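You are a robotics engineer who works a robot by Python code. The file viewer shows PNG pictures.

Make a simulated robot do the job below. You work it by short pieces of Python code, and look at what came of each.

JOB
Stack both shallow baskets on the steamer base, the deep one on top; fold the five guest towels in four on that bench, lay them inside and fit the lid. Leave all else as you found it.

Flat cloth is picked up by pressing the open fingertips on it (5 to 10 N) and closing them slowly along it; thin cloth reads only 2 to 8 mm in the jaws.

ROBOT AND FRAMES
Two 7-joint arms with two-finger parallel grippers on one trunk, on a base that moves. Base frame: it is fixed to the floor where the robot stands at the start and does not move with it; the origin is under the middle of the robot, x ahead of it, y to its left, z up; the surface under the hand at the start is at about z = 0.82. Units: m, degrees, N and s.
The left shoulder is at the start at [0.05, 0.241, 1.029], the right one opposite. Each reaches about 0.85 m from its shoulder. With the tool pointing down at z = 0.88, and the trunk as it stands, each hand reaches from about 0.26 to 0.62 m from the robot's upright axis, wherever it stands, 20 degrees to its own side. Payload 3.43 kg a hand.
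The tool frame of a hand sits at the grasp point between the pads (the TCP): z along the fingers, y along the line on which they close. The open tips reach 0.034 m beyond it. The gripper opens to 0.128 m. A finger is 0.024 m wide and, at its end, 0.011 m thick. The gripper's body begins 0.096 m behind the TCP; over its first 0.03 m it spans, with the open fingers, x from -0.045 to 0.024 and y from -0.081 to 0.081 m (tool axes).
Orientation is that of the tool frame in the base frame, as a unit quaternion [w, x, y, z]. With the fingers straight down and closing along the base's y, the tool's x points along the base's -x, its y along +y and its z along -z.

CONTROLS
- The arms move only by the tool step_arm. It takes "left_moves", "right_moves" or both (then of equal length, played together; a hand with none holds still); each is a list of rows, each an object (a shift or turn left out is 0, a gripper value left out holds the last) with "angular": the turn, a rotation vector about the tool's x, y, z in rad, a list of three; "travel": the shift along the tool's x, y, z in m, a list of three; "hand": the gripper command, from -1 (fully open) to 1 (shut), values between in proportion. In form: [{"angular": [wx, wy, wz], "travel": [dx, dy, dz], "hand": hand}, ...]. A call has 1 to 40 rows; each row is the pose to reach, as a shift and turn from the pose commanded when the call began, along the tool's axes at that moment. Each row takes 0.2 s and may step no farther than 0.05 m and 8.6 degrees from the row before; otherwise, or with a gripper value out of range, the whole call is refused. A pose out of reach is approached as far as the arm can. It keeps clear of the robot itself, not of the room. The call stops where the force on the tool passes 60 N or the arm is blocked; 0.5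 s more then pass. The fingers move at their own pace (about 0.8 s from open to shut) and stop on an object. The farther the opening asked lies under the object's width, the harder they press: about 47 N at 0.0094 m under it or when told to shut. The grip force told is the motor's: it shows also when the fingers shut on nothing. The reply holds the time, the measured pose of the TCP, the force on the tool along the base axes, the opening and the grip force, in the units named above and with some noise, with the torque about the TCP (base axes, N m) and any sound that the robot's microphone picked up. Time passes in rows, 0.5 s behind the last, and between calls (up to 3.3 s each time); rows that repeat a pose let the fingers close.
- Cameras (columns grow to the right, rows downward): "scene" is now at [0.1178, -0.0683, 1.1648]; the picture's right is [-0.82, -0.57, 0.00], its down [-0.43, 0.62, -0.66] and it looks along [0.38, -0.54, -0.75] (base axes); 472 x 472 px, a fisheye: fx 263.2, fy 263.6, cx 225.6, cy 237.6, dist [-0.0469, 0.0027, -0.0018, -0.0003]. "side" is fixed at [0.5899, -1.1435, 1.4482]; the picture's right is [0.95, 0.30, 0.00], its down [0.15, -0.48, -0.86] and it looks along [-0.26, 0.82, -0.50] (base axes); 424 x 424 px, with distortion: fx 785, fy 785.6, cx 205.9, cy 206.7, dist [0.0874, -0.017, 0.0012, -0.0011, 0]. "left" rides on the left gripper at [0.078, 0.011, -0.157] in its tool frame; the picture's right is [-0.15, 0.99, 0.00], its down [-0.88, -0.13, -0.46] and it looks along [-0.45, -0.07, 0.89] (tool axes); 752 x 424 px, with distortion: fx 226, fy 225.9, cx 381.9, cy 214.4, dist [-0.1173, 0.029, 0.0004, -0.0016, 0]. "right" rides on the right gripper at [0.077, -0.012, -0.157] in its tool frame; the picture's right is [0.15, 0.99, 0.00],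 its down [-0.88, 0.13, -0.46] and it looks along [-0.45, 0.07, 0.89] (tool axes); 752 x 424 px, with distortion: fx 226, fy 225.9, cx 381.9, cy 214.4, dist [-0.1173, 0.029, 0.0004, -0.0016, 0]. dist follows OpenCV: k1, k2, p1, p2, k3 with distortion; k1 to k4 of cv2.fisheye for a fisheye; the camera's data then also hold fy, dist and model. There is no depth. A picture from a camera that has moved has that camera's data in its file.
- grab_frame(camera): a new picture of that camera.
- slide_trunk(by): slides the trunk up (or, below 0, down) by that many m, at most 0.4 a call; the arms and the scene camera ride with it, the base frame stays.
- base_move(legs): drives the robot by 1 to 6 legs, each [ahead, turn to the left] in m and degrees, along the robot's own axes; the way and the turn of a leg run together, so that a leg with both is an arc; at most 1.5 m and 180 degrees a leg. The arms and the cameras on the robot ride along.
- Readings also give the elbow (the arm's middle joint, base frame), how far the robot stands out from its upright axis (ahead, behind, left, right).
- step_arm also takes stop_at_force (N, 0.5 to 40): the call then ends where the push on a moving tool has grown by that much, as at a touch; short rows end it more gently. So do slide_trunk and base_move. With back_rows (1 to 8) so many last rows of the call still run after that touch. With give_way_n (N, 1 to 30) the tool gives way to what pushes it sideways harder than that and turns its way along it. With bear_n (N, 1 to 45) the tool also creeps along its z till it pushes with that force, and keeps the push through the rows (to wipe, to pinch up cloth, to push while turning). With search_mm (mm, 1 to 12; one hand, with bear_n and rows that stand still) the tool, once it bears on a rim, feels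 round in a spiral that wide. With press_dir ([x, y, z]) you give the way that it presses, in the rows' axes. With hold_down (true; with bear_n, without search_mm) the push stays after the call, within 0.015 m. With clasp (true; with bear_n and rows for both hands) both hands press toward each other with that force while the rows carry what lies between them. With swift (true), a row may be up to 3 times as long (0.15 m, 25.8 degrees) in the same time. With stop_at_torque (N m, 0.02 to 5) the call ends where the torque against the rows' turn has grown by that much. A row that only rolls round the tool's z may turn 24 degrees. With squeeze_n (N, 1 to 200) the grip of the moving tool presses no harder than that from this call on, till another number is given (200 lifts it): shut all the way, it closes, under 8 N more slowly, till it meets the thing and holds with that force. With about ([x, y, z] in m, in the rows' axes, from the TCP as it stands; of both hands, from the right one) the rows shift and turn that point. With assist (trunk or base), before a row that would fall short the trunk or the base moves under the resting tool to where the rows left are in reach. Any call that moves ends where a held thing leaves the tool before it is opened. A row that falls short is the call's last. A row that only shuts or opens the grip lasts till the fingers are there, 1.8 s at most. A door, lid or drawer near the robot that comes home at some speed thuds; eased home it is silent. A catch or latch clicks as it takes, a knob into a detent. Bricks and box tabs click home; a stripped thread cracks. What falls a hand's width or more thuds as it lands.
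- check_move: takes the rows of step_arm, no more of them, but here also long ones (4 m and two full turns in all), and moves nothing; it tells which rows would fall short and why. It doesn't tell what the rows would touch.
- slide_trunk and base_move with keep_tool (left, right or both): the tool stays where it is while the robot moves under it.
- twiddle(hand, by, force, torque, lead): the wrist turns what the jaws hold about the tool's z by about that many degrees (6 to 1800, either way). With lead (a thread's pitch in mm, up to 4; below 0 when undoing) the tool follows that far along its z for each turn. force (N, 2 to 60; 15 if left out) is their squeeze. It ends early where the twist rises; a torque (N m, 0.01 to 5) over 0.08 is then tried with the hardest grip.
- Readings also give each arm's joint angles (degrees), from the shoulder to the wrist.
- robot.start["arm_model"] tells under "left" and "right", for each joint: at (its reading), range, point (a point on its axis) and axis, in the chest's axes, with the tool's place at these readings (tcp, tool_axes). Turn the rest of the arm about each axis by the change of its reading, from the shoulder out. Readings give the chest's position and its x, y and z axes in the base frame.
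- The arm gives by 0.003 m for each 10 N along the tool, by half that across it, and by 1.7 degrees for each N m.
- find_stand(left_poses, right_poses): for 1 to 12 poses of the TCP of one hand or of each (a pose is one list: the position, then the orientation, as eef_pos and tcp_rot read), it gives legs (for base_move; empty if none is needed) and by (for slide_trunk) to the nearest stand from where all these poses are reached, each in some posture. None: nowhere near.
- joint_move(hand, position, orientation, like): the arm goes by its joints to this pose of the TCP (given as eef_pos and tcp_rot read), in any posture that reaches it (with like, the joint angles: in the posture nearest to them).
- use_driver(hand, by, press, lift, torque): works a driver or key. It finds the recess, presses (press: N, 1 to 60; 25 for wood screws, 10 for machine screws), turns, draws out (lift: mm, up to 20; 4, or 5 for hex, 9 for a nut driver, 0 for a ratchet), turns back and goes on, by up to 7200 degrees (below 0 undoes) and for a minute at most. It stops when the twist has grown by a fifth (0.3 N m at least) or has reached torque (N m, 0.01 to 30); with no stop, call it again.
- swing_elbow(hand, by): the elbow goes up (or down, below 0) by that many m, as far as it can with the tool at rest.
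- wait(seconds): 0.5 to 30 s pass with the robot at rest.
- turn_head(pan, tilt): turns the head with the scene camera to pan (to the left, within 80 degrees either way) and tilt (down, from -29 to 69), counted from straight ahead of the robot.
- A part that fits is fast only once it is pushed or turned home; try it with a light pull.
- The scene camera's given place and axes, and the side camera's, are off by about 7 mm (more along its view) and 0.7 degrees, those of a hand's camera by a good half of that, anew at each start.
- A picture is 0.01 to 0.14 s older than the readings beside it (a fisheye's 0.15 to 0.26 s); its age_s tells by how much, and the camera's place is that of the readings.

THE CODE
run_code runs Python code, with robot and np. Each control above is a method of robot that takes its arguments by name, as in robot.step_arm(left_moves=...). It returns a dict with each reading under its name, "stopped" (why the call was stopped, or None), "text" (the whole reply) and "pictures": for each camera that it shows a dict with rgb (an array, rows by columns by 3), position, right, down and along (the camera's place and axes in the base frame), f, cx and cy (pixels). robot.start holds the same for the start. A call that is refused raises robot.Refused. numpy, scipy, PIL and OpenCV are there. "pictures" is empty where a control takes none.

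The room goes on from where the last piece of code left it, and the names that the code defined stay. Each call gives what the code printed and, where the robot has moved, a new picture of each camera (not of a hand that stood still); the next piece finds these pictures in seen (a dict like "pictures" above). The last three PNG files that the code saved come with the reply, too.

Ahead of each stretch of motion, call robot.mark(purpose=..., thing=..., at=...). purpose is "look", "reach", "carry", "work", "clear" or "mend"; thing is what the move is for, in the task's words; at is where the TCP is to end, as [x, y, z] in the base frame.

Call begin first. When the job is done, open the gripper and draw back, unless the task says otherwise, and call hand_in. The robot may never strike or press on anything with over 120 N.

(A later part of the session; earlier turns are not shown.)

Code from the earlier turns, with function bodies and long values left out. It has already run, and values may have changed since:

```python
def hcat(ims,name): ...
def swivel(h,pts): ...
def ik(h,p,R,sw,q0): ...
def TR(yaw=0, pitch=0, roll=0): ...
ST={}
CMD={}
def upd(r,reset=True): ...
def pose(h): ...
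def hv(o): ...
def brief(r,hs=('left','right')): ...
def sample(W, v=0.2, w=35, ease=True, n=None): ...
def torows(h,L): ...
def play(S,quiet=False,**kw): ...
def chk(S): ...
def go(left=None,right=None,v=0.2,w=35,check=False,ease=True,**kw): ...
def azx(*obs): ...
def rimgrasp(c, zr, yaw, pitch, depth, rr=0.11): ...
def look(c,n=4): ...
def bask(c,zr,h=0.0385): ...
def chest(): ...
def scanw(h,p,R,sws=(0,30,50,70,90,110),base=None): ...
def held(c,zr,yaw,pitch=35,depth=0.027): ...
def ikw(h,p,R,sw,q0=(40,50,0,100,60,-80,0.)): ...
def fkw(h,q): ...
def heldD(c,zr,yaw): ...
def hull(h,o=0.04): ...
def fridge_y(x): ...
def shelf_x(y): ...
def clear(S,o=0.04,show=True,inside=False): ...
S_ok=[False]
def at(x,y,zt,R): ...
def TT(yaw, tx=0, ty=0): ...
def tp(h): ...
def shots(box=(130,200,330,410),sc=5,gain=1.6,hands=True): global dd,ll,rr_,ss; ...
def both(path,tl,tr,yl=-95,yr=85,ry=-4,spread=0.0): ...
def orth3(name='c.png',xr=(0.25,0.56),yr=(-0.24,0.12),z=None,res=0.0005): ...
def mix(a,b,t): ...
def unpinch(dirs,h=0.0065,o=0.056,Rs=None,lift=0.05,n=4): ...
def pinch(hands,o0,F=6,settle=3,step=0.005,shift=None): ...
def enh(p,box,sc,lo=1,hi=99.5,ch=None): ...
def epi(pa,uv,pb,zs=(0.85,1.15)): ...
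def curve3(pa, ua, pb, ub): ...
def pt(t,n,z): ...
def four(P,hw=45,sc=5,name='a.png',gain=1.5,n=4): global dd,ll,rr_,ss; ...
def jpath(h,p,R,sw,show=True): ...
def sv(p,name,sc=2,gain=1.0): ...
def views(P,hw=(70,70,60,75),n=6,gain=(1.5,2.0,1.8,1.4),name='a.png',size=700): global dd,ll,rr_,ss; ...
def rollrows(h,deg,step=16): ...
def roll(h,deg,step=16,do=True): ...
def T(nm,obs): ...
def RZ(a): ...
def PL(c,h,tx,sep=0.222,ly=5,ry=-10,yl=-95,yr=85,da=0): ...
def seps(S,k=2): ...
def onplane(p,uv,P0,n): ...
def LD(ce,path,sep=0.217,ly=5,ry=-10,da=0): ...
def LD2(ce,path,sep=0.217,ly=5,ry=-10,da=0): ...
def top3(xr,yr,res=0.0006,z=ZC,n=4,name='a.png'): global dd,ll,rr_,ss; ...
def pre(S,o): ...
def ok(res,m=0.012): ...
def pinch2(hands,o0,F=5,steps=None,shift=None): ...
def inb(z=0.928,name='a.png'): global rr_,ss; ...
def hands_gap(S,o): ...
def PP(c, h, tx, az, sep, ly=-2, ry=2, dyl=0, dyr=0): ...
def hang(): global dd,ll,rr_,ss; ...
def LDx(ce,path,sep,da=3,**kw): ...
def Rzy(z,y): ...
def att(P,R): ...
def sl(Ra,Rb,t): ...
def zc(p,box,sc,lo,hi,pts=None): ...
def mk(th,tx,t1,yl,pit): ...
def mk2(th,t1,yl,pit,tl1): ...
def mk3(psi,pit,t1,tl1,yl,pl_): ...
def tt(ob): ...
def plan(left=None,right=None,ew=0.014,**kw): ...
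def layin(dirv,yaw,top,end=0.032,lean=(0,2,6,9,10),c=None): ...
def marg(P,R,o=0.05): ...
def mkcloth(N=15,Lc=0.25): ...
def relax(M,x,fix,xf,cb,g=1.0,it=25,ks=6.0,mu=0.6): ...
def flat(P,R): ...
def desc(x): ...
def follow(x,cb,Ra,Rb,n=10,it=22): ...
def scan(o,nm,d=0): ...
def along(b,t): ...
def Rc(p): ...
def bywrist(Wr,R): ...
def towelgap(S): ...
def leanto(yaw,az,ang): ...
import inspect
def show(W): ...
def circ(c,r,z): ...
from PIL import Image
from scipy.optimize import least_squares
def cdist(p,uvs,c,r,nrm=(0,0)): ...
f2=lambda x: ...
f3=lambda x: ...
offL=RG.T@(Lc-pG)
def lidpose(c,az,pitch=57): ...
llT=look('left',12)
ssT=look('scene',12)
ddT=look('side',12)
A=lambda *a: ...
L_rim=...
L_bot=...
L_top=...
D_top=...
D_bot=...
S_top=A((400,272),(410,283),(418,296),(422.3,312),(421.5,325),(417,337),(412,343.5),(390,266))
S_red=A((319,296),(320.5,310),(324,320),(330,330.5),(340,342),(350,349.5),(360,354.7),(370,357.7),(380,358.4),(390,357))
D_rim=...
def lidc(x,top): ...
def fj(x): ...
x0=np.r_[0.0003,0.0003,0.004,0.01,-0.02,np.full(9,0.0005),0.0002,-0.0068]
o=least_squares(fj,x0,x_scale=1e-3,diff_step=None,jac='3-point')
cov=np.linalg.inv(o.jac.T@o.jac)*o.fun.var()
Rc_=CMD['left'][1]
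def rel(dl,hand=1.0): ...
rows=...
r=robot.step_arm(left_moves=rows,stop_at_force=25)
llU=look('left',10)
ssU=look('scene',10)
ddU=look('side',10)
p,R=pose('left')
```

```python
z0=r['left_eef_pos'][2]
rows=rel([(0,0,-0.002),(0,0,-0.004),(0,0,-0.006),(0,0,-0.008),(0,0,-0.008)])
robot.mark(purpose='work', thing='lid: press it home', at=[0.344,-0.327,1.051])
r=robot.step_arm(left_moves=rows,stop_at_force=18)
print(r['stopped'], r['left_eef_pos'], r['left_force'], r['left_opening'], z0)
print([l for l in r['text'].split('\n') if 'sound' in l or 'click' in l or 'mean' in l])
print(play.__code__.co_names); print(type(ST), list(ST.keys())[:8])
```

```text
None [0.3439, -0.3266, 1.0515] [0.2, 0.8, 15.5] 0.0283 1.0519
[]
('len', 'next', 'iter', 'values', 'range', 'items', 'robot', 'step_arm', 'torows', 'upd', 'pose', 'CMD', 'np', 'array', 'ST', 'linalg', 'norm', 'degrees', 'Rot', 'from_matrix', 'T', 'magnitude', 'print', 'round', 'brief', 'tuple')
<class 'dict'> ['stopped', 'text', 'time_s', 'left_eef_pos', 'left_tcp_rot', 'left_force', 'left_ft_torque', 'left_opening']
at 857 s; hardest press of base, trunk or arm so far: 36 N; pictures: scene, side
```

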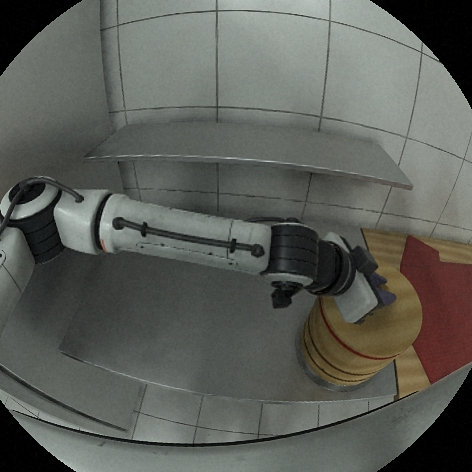

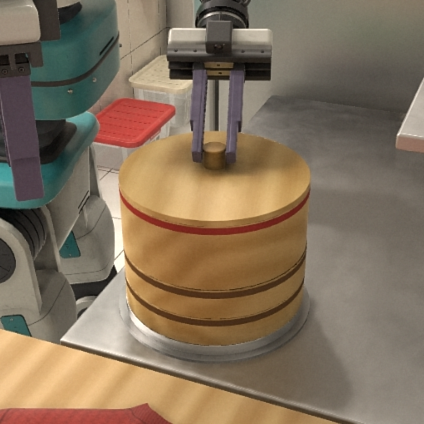

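```python
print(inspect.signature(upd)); upd(r)
pc=np.array(CMD['left'][0])+np.array([0.0006,-0.0003,-0.015]); CMD['left']=(pc,Rc_)
print(CMD['left'][0], pose('left')[0])
p1=np.array([pc[0],pc[1],1.0525])
robot.mark(purpose='clear', thing='lid', at=[0.37,-0.10,1.13])
r=play({'left':[((pc+p1)/2,Rc_,0.0),(p1,Rc_,0.0)]})
t1=p1+0.034*Rc_[:,2]
Lw=[at(t1[0]-0.004,t1[1]+0.022,t1[2]+0.024,TR(-77,56))+(0.06,), at(0.365,-0.22,1.10,TR(-66,46))+(0.066,), at(0.40,-0.07,1.10,TR(-48,30))+(0.07,)]
S=plan(left=Lw,v=[0.1,0.2,0.2],pre_o=0.056,m=0.005)
print(S_ok)
if S_ok[0]:
    r=play(S)
    ddV=look('side',10); ssV=look('scene',10)
    hcat([zc(ddV,(105,115,325,370),4,20,230),zc(ssV,(295,250,430,400),7,15,170)],'b.png')
```

```text
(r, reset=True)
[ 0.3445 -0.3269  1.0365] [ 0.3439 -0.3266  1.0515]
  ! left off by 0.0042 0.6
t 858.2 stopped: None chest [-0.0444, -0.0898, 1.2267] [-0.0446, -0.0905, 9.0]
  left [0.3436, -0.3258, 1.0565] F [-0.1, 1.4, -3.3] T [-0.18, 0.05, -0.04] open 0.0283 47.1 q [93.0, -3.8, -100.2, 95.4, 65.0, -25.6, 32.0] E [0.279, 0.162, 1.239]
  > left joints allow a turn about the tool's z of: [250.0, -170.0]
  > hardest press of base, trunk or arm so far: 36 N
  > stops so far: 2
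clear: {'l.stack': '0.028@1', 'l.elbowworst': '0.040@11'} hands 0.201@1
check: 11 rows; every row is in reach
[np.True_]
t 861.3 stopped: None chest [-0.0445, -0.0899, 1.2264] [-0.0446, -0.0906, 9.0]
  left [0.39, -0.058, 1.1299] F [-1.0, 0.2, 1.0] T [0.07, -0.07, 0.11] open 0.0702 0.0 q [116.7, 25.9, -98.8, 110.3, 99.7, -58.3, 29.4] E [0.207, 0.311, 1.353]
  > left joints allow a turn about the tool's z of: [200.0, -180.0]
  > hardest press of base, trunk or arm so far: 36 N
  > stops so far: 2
at 861 s; hardest press of base, trunk or arm so far: 36 N; pictures: scene, left, side, b.png
```

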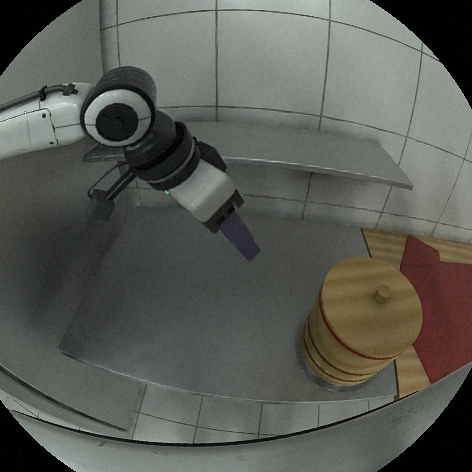

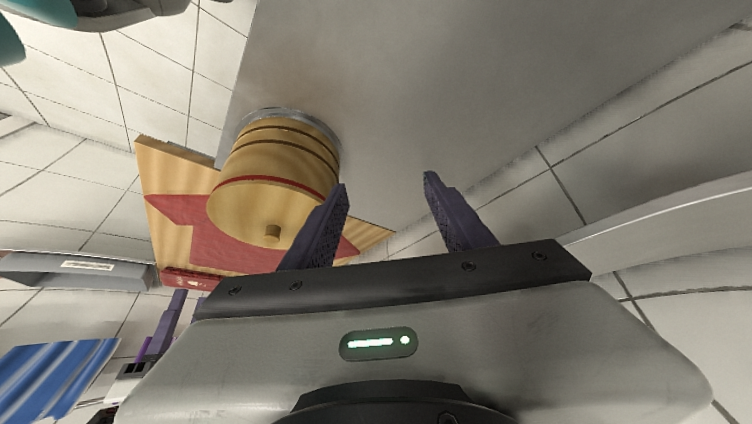

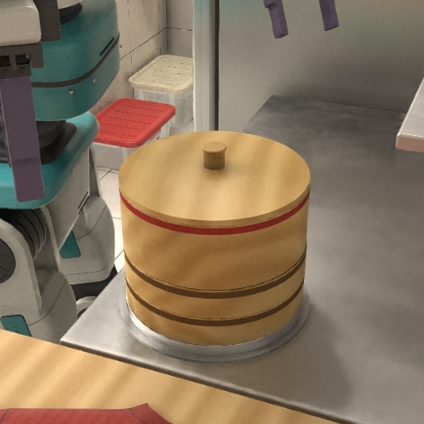

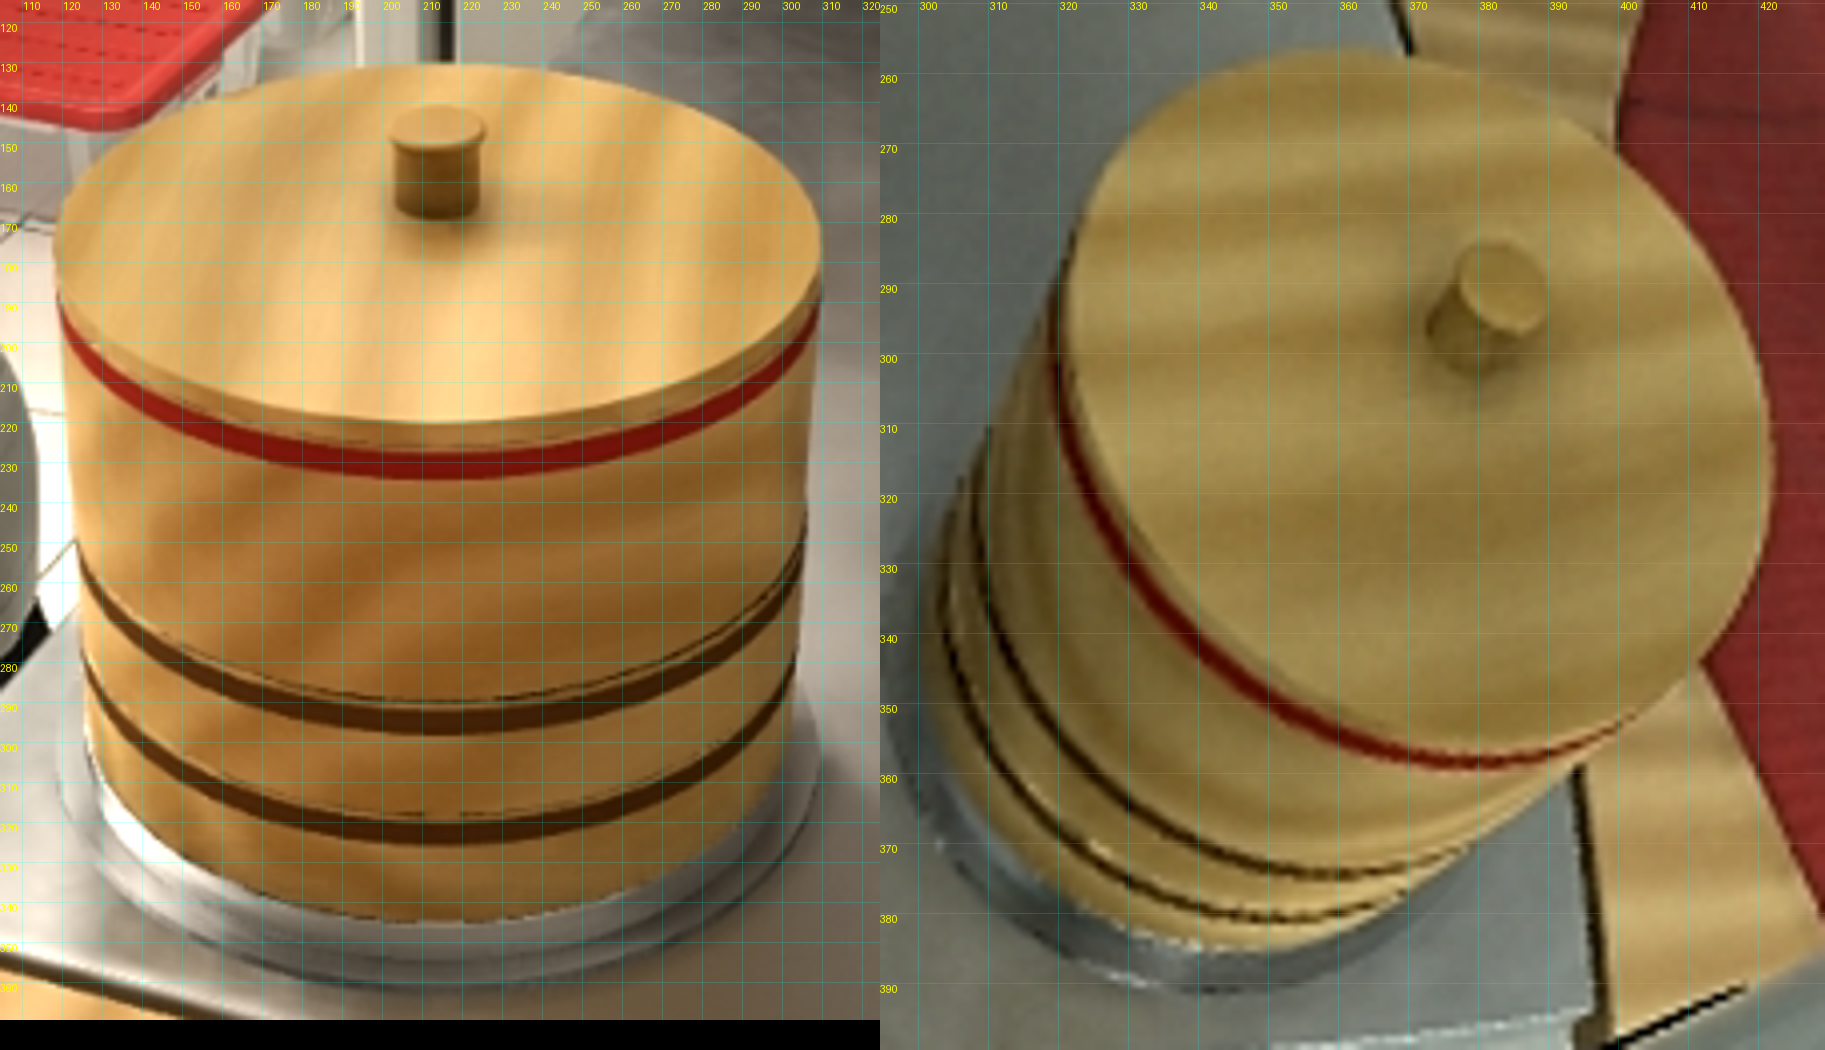

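```python
ddV=look('side',16); ssV=look('scene',16); llV=look('left',12); rrV=look('right',12)
hcat([zc(ddU,(112,120,316,240),4,20,230),zc(ddV,(112,120,316,240),4,20,230)],'a.png')
hcat([zc(llV,(195,100,350,265),6,15,220),zc(rrV,(360,200,500,305),6,15,220)],'b.png')
hcat([zc(ssU,(312,280,425,368),8,15,170),zc(ssV,(312,280,425,368),8,15,170)],'c.png')
# sub-pixel shifts of the lid's outline between pressed and now, side picture
from scipy import ndimage as ndi
def edge(p,u0,u1,v0,v1):
    g=p['rgb'].astype(float)[v0:v1,u0:u1].mean(1); g=g[:,0]-g[:,2]
    d=np.abs(np.diff(g)); d=np.clip(d-0.3*d.max(),0,None); return v0+0.5+(d*np.arange(len(d))).sum()/d.sum()
for nm,b in dict(far=(250,256,128,140),farL=(176,182,129,141)).items():
    print(nm, round(edge(ddU,*b),2), round(edge(ddV,*b),2))
```

```text
far 134.48 134.15
farL 133.96 133.68
at 861 s; hardest press of base, trunk or arm so far: 36 N; pictures: a.png, b.png, c.png
```

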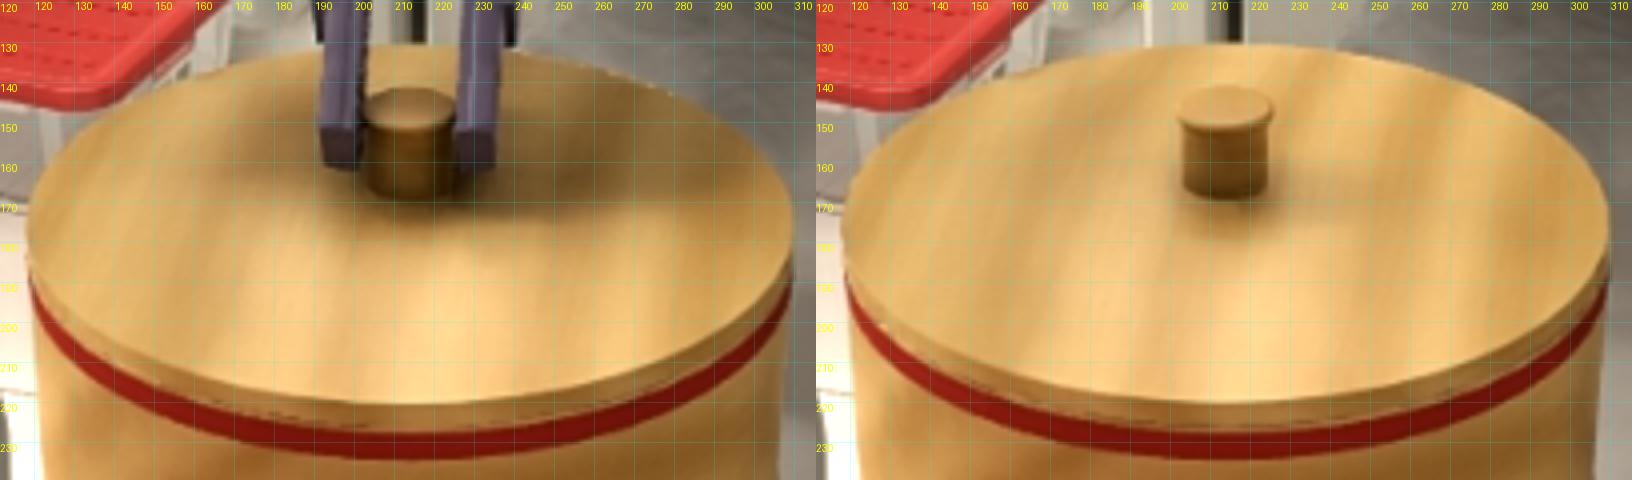

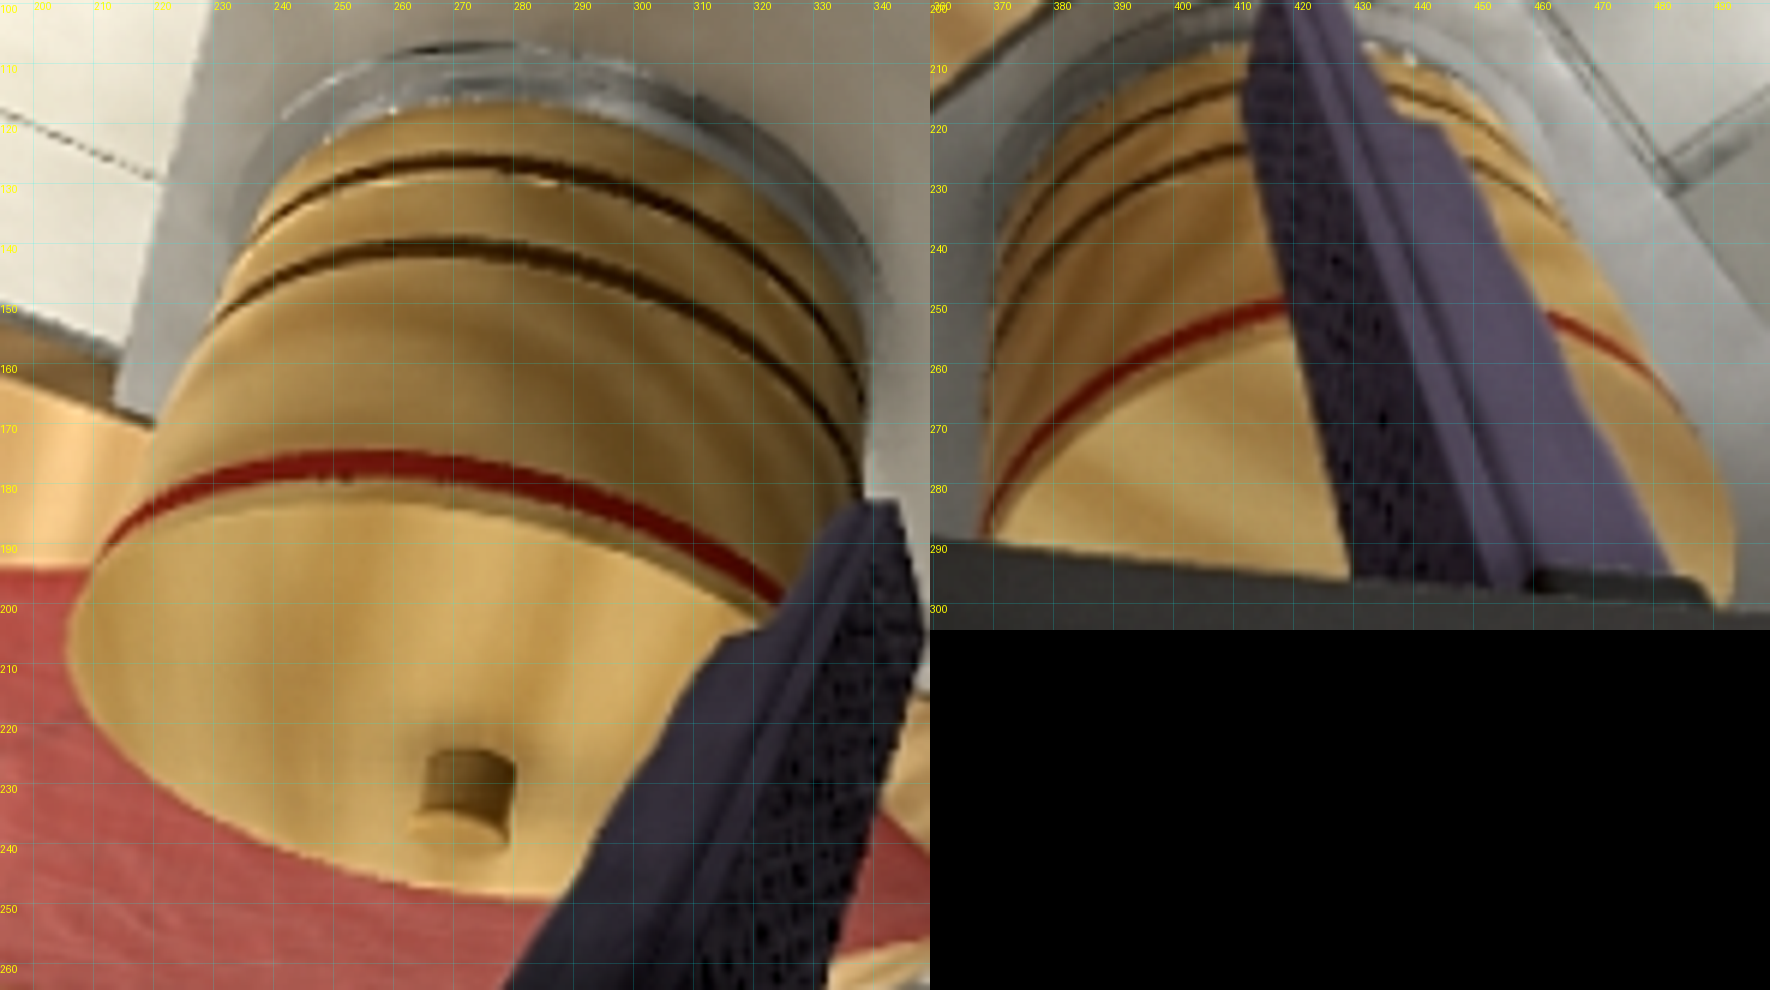

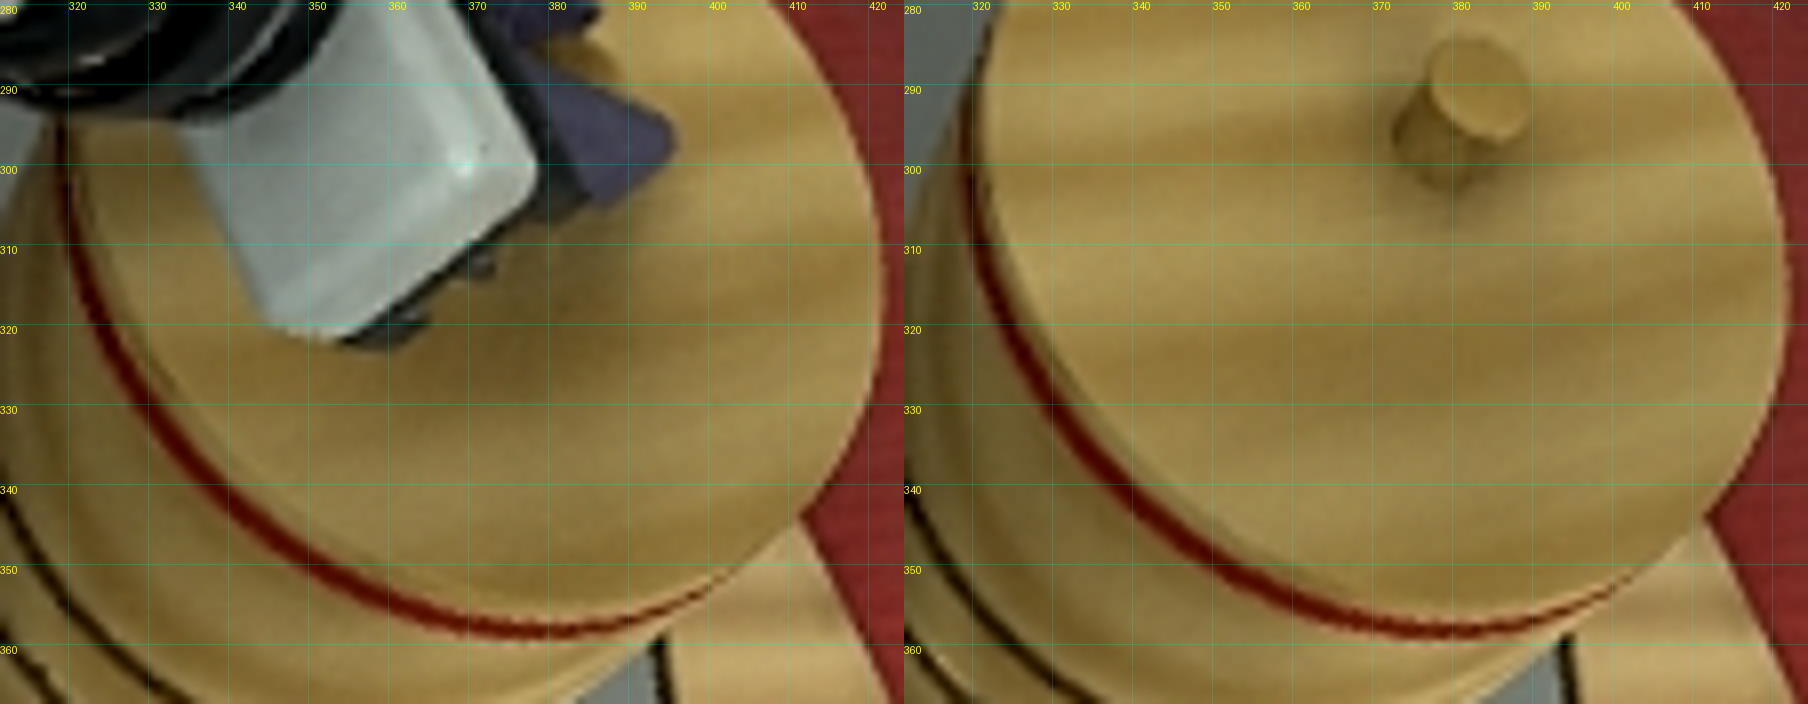

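```python
a0=robot.start['pictures']['side']['rgb']; a1=np.clip(ddV['rgb'],0,255).astype('uint8')
Image.fromarray(np.concatenate([a0,a1],1)).resize((1696,848),Image.LANCZOS).save('a.png')
Image.fromarray(np.clip(ssV['rgb'].astype(float)*1.4,0,255).astype('uint8')).resize((944,944),Image.LANCZOS).save('b.png')
print(ST['left_opening'],ST['right_opening'],tp('left').round(3),tp('right').round(3))
```

```text
0.0702 0.0603 [ 0.401 -0.071  1.1  ] [ 0.235 -0.575  1.1  ]
at 861 s; hardest press of base, trunk or arm so far: 36 N; pictures: a.png, b.png
```

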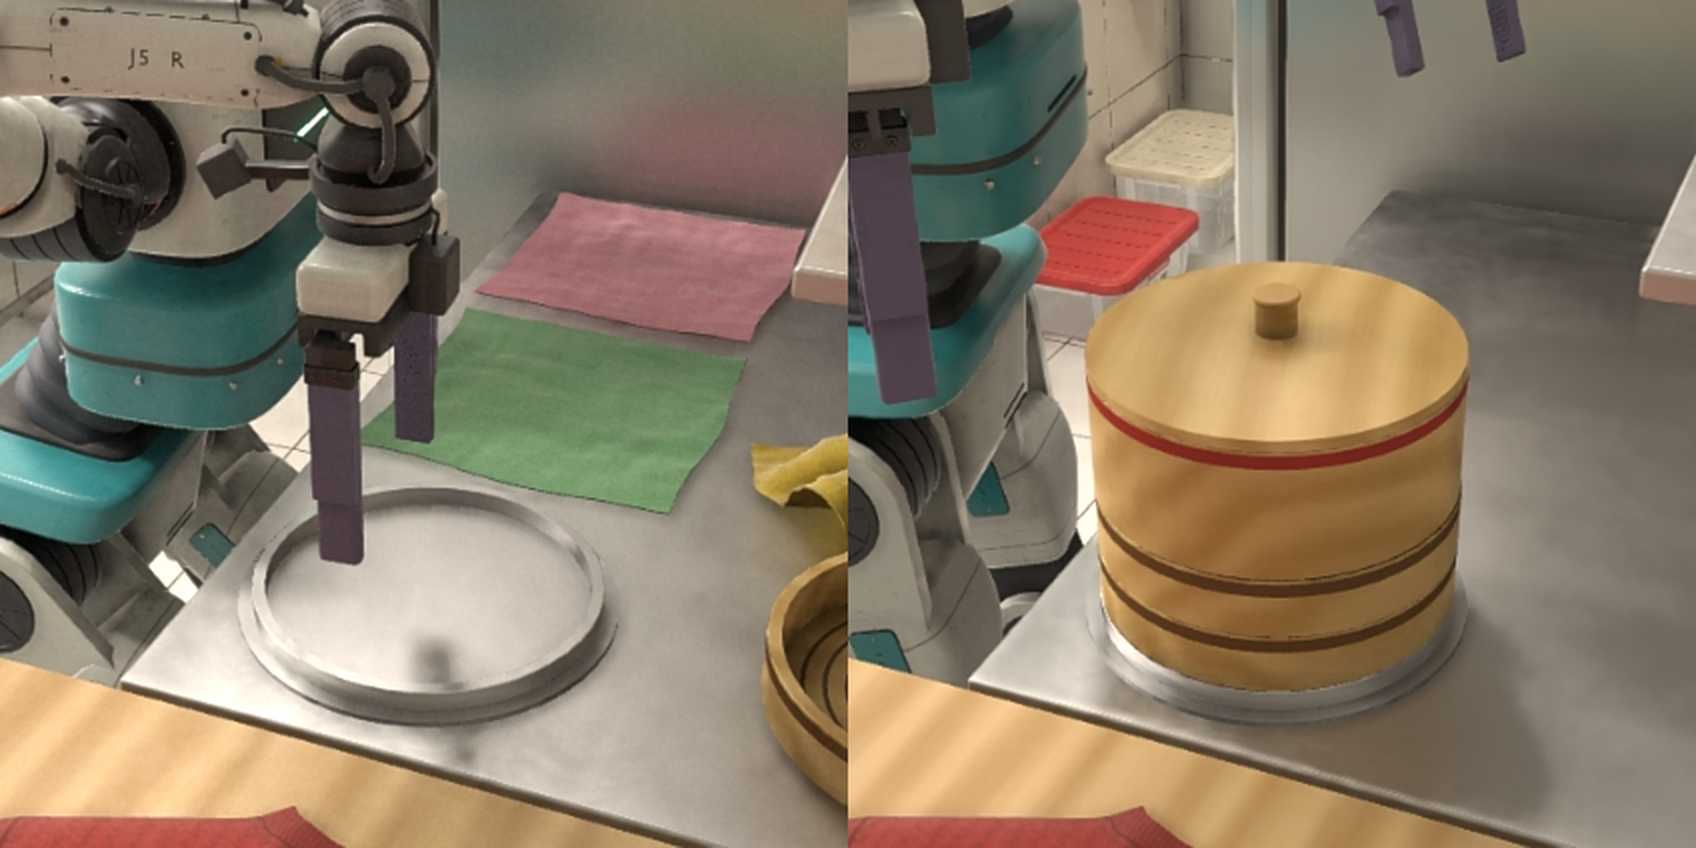

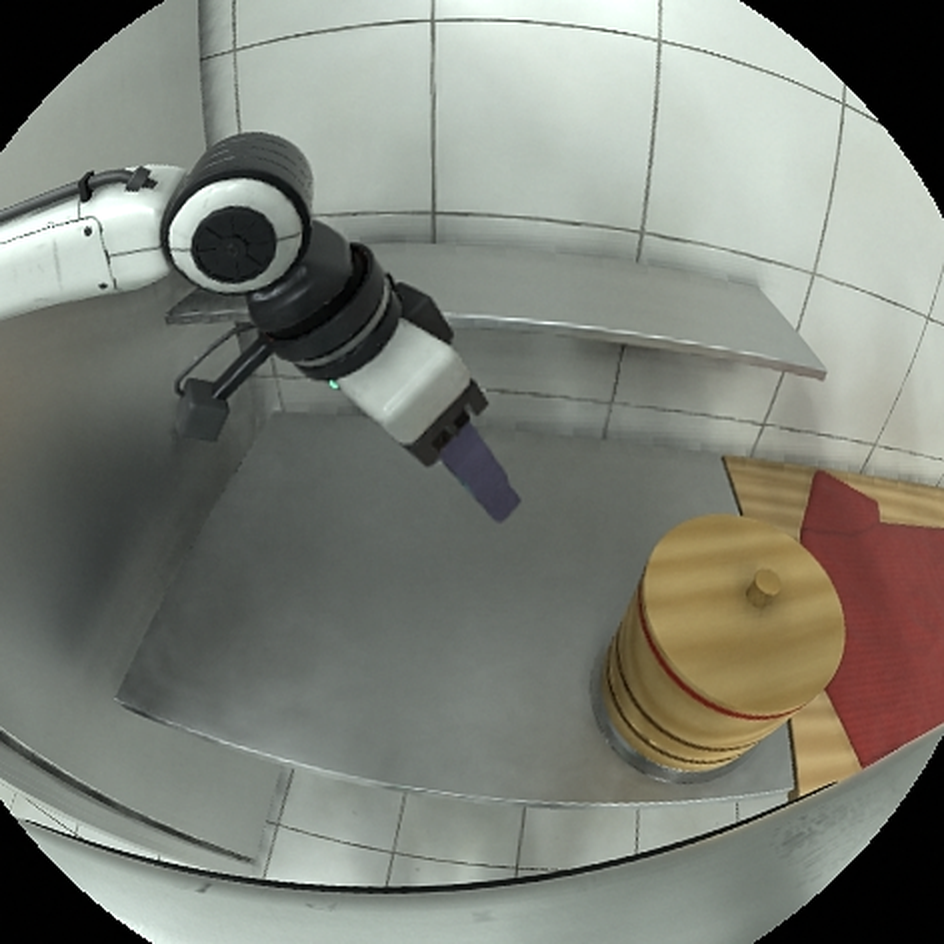

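Request:
hand_in()

```text
Handed in.
```

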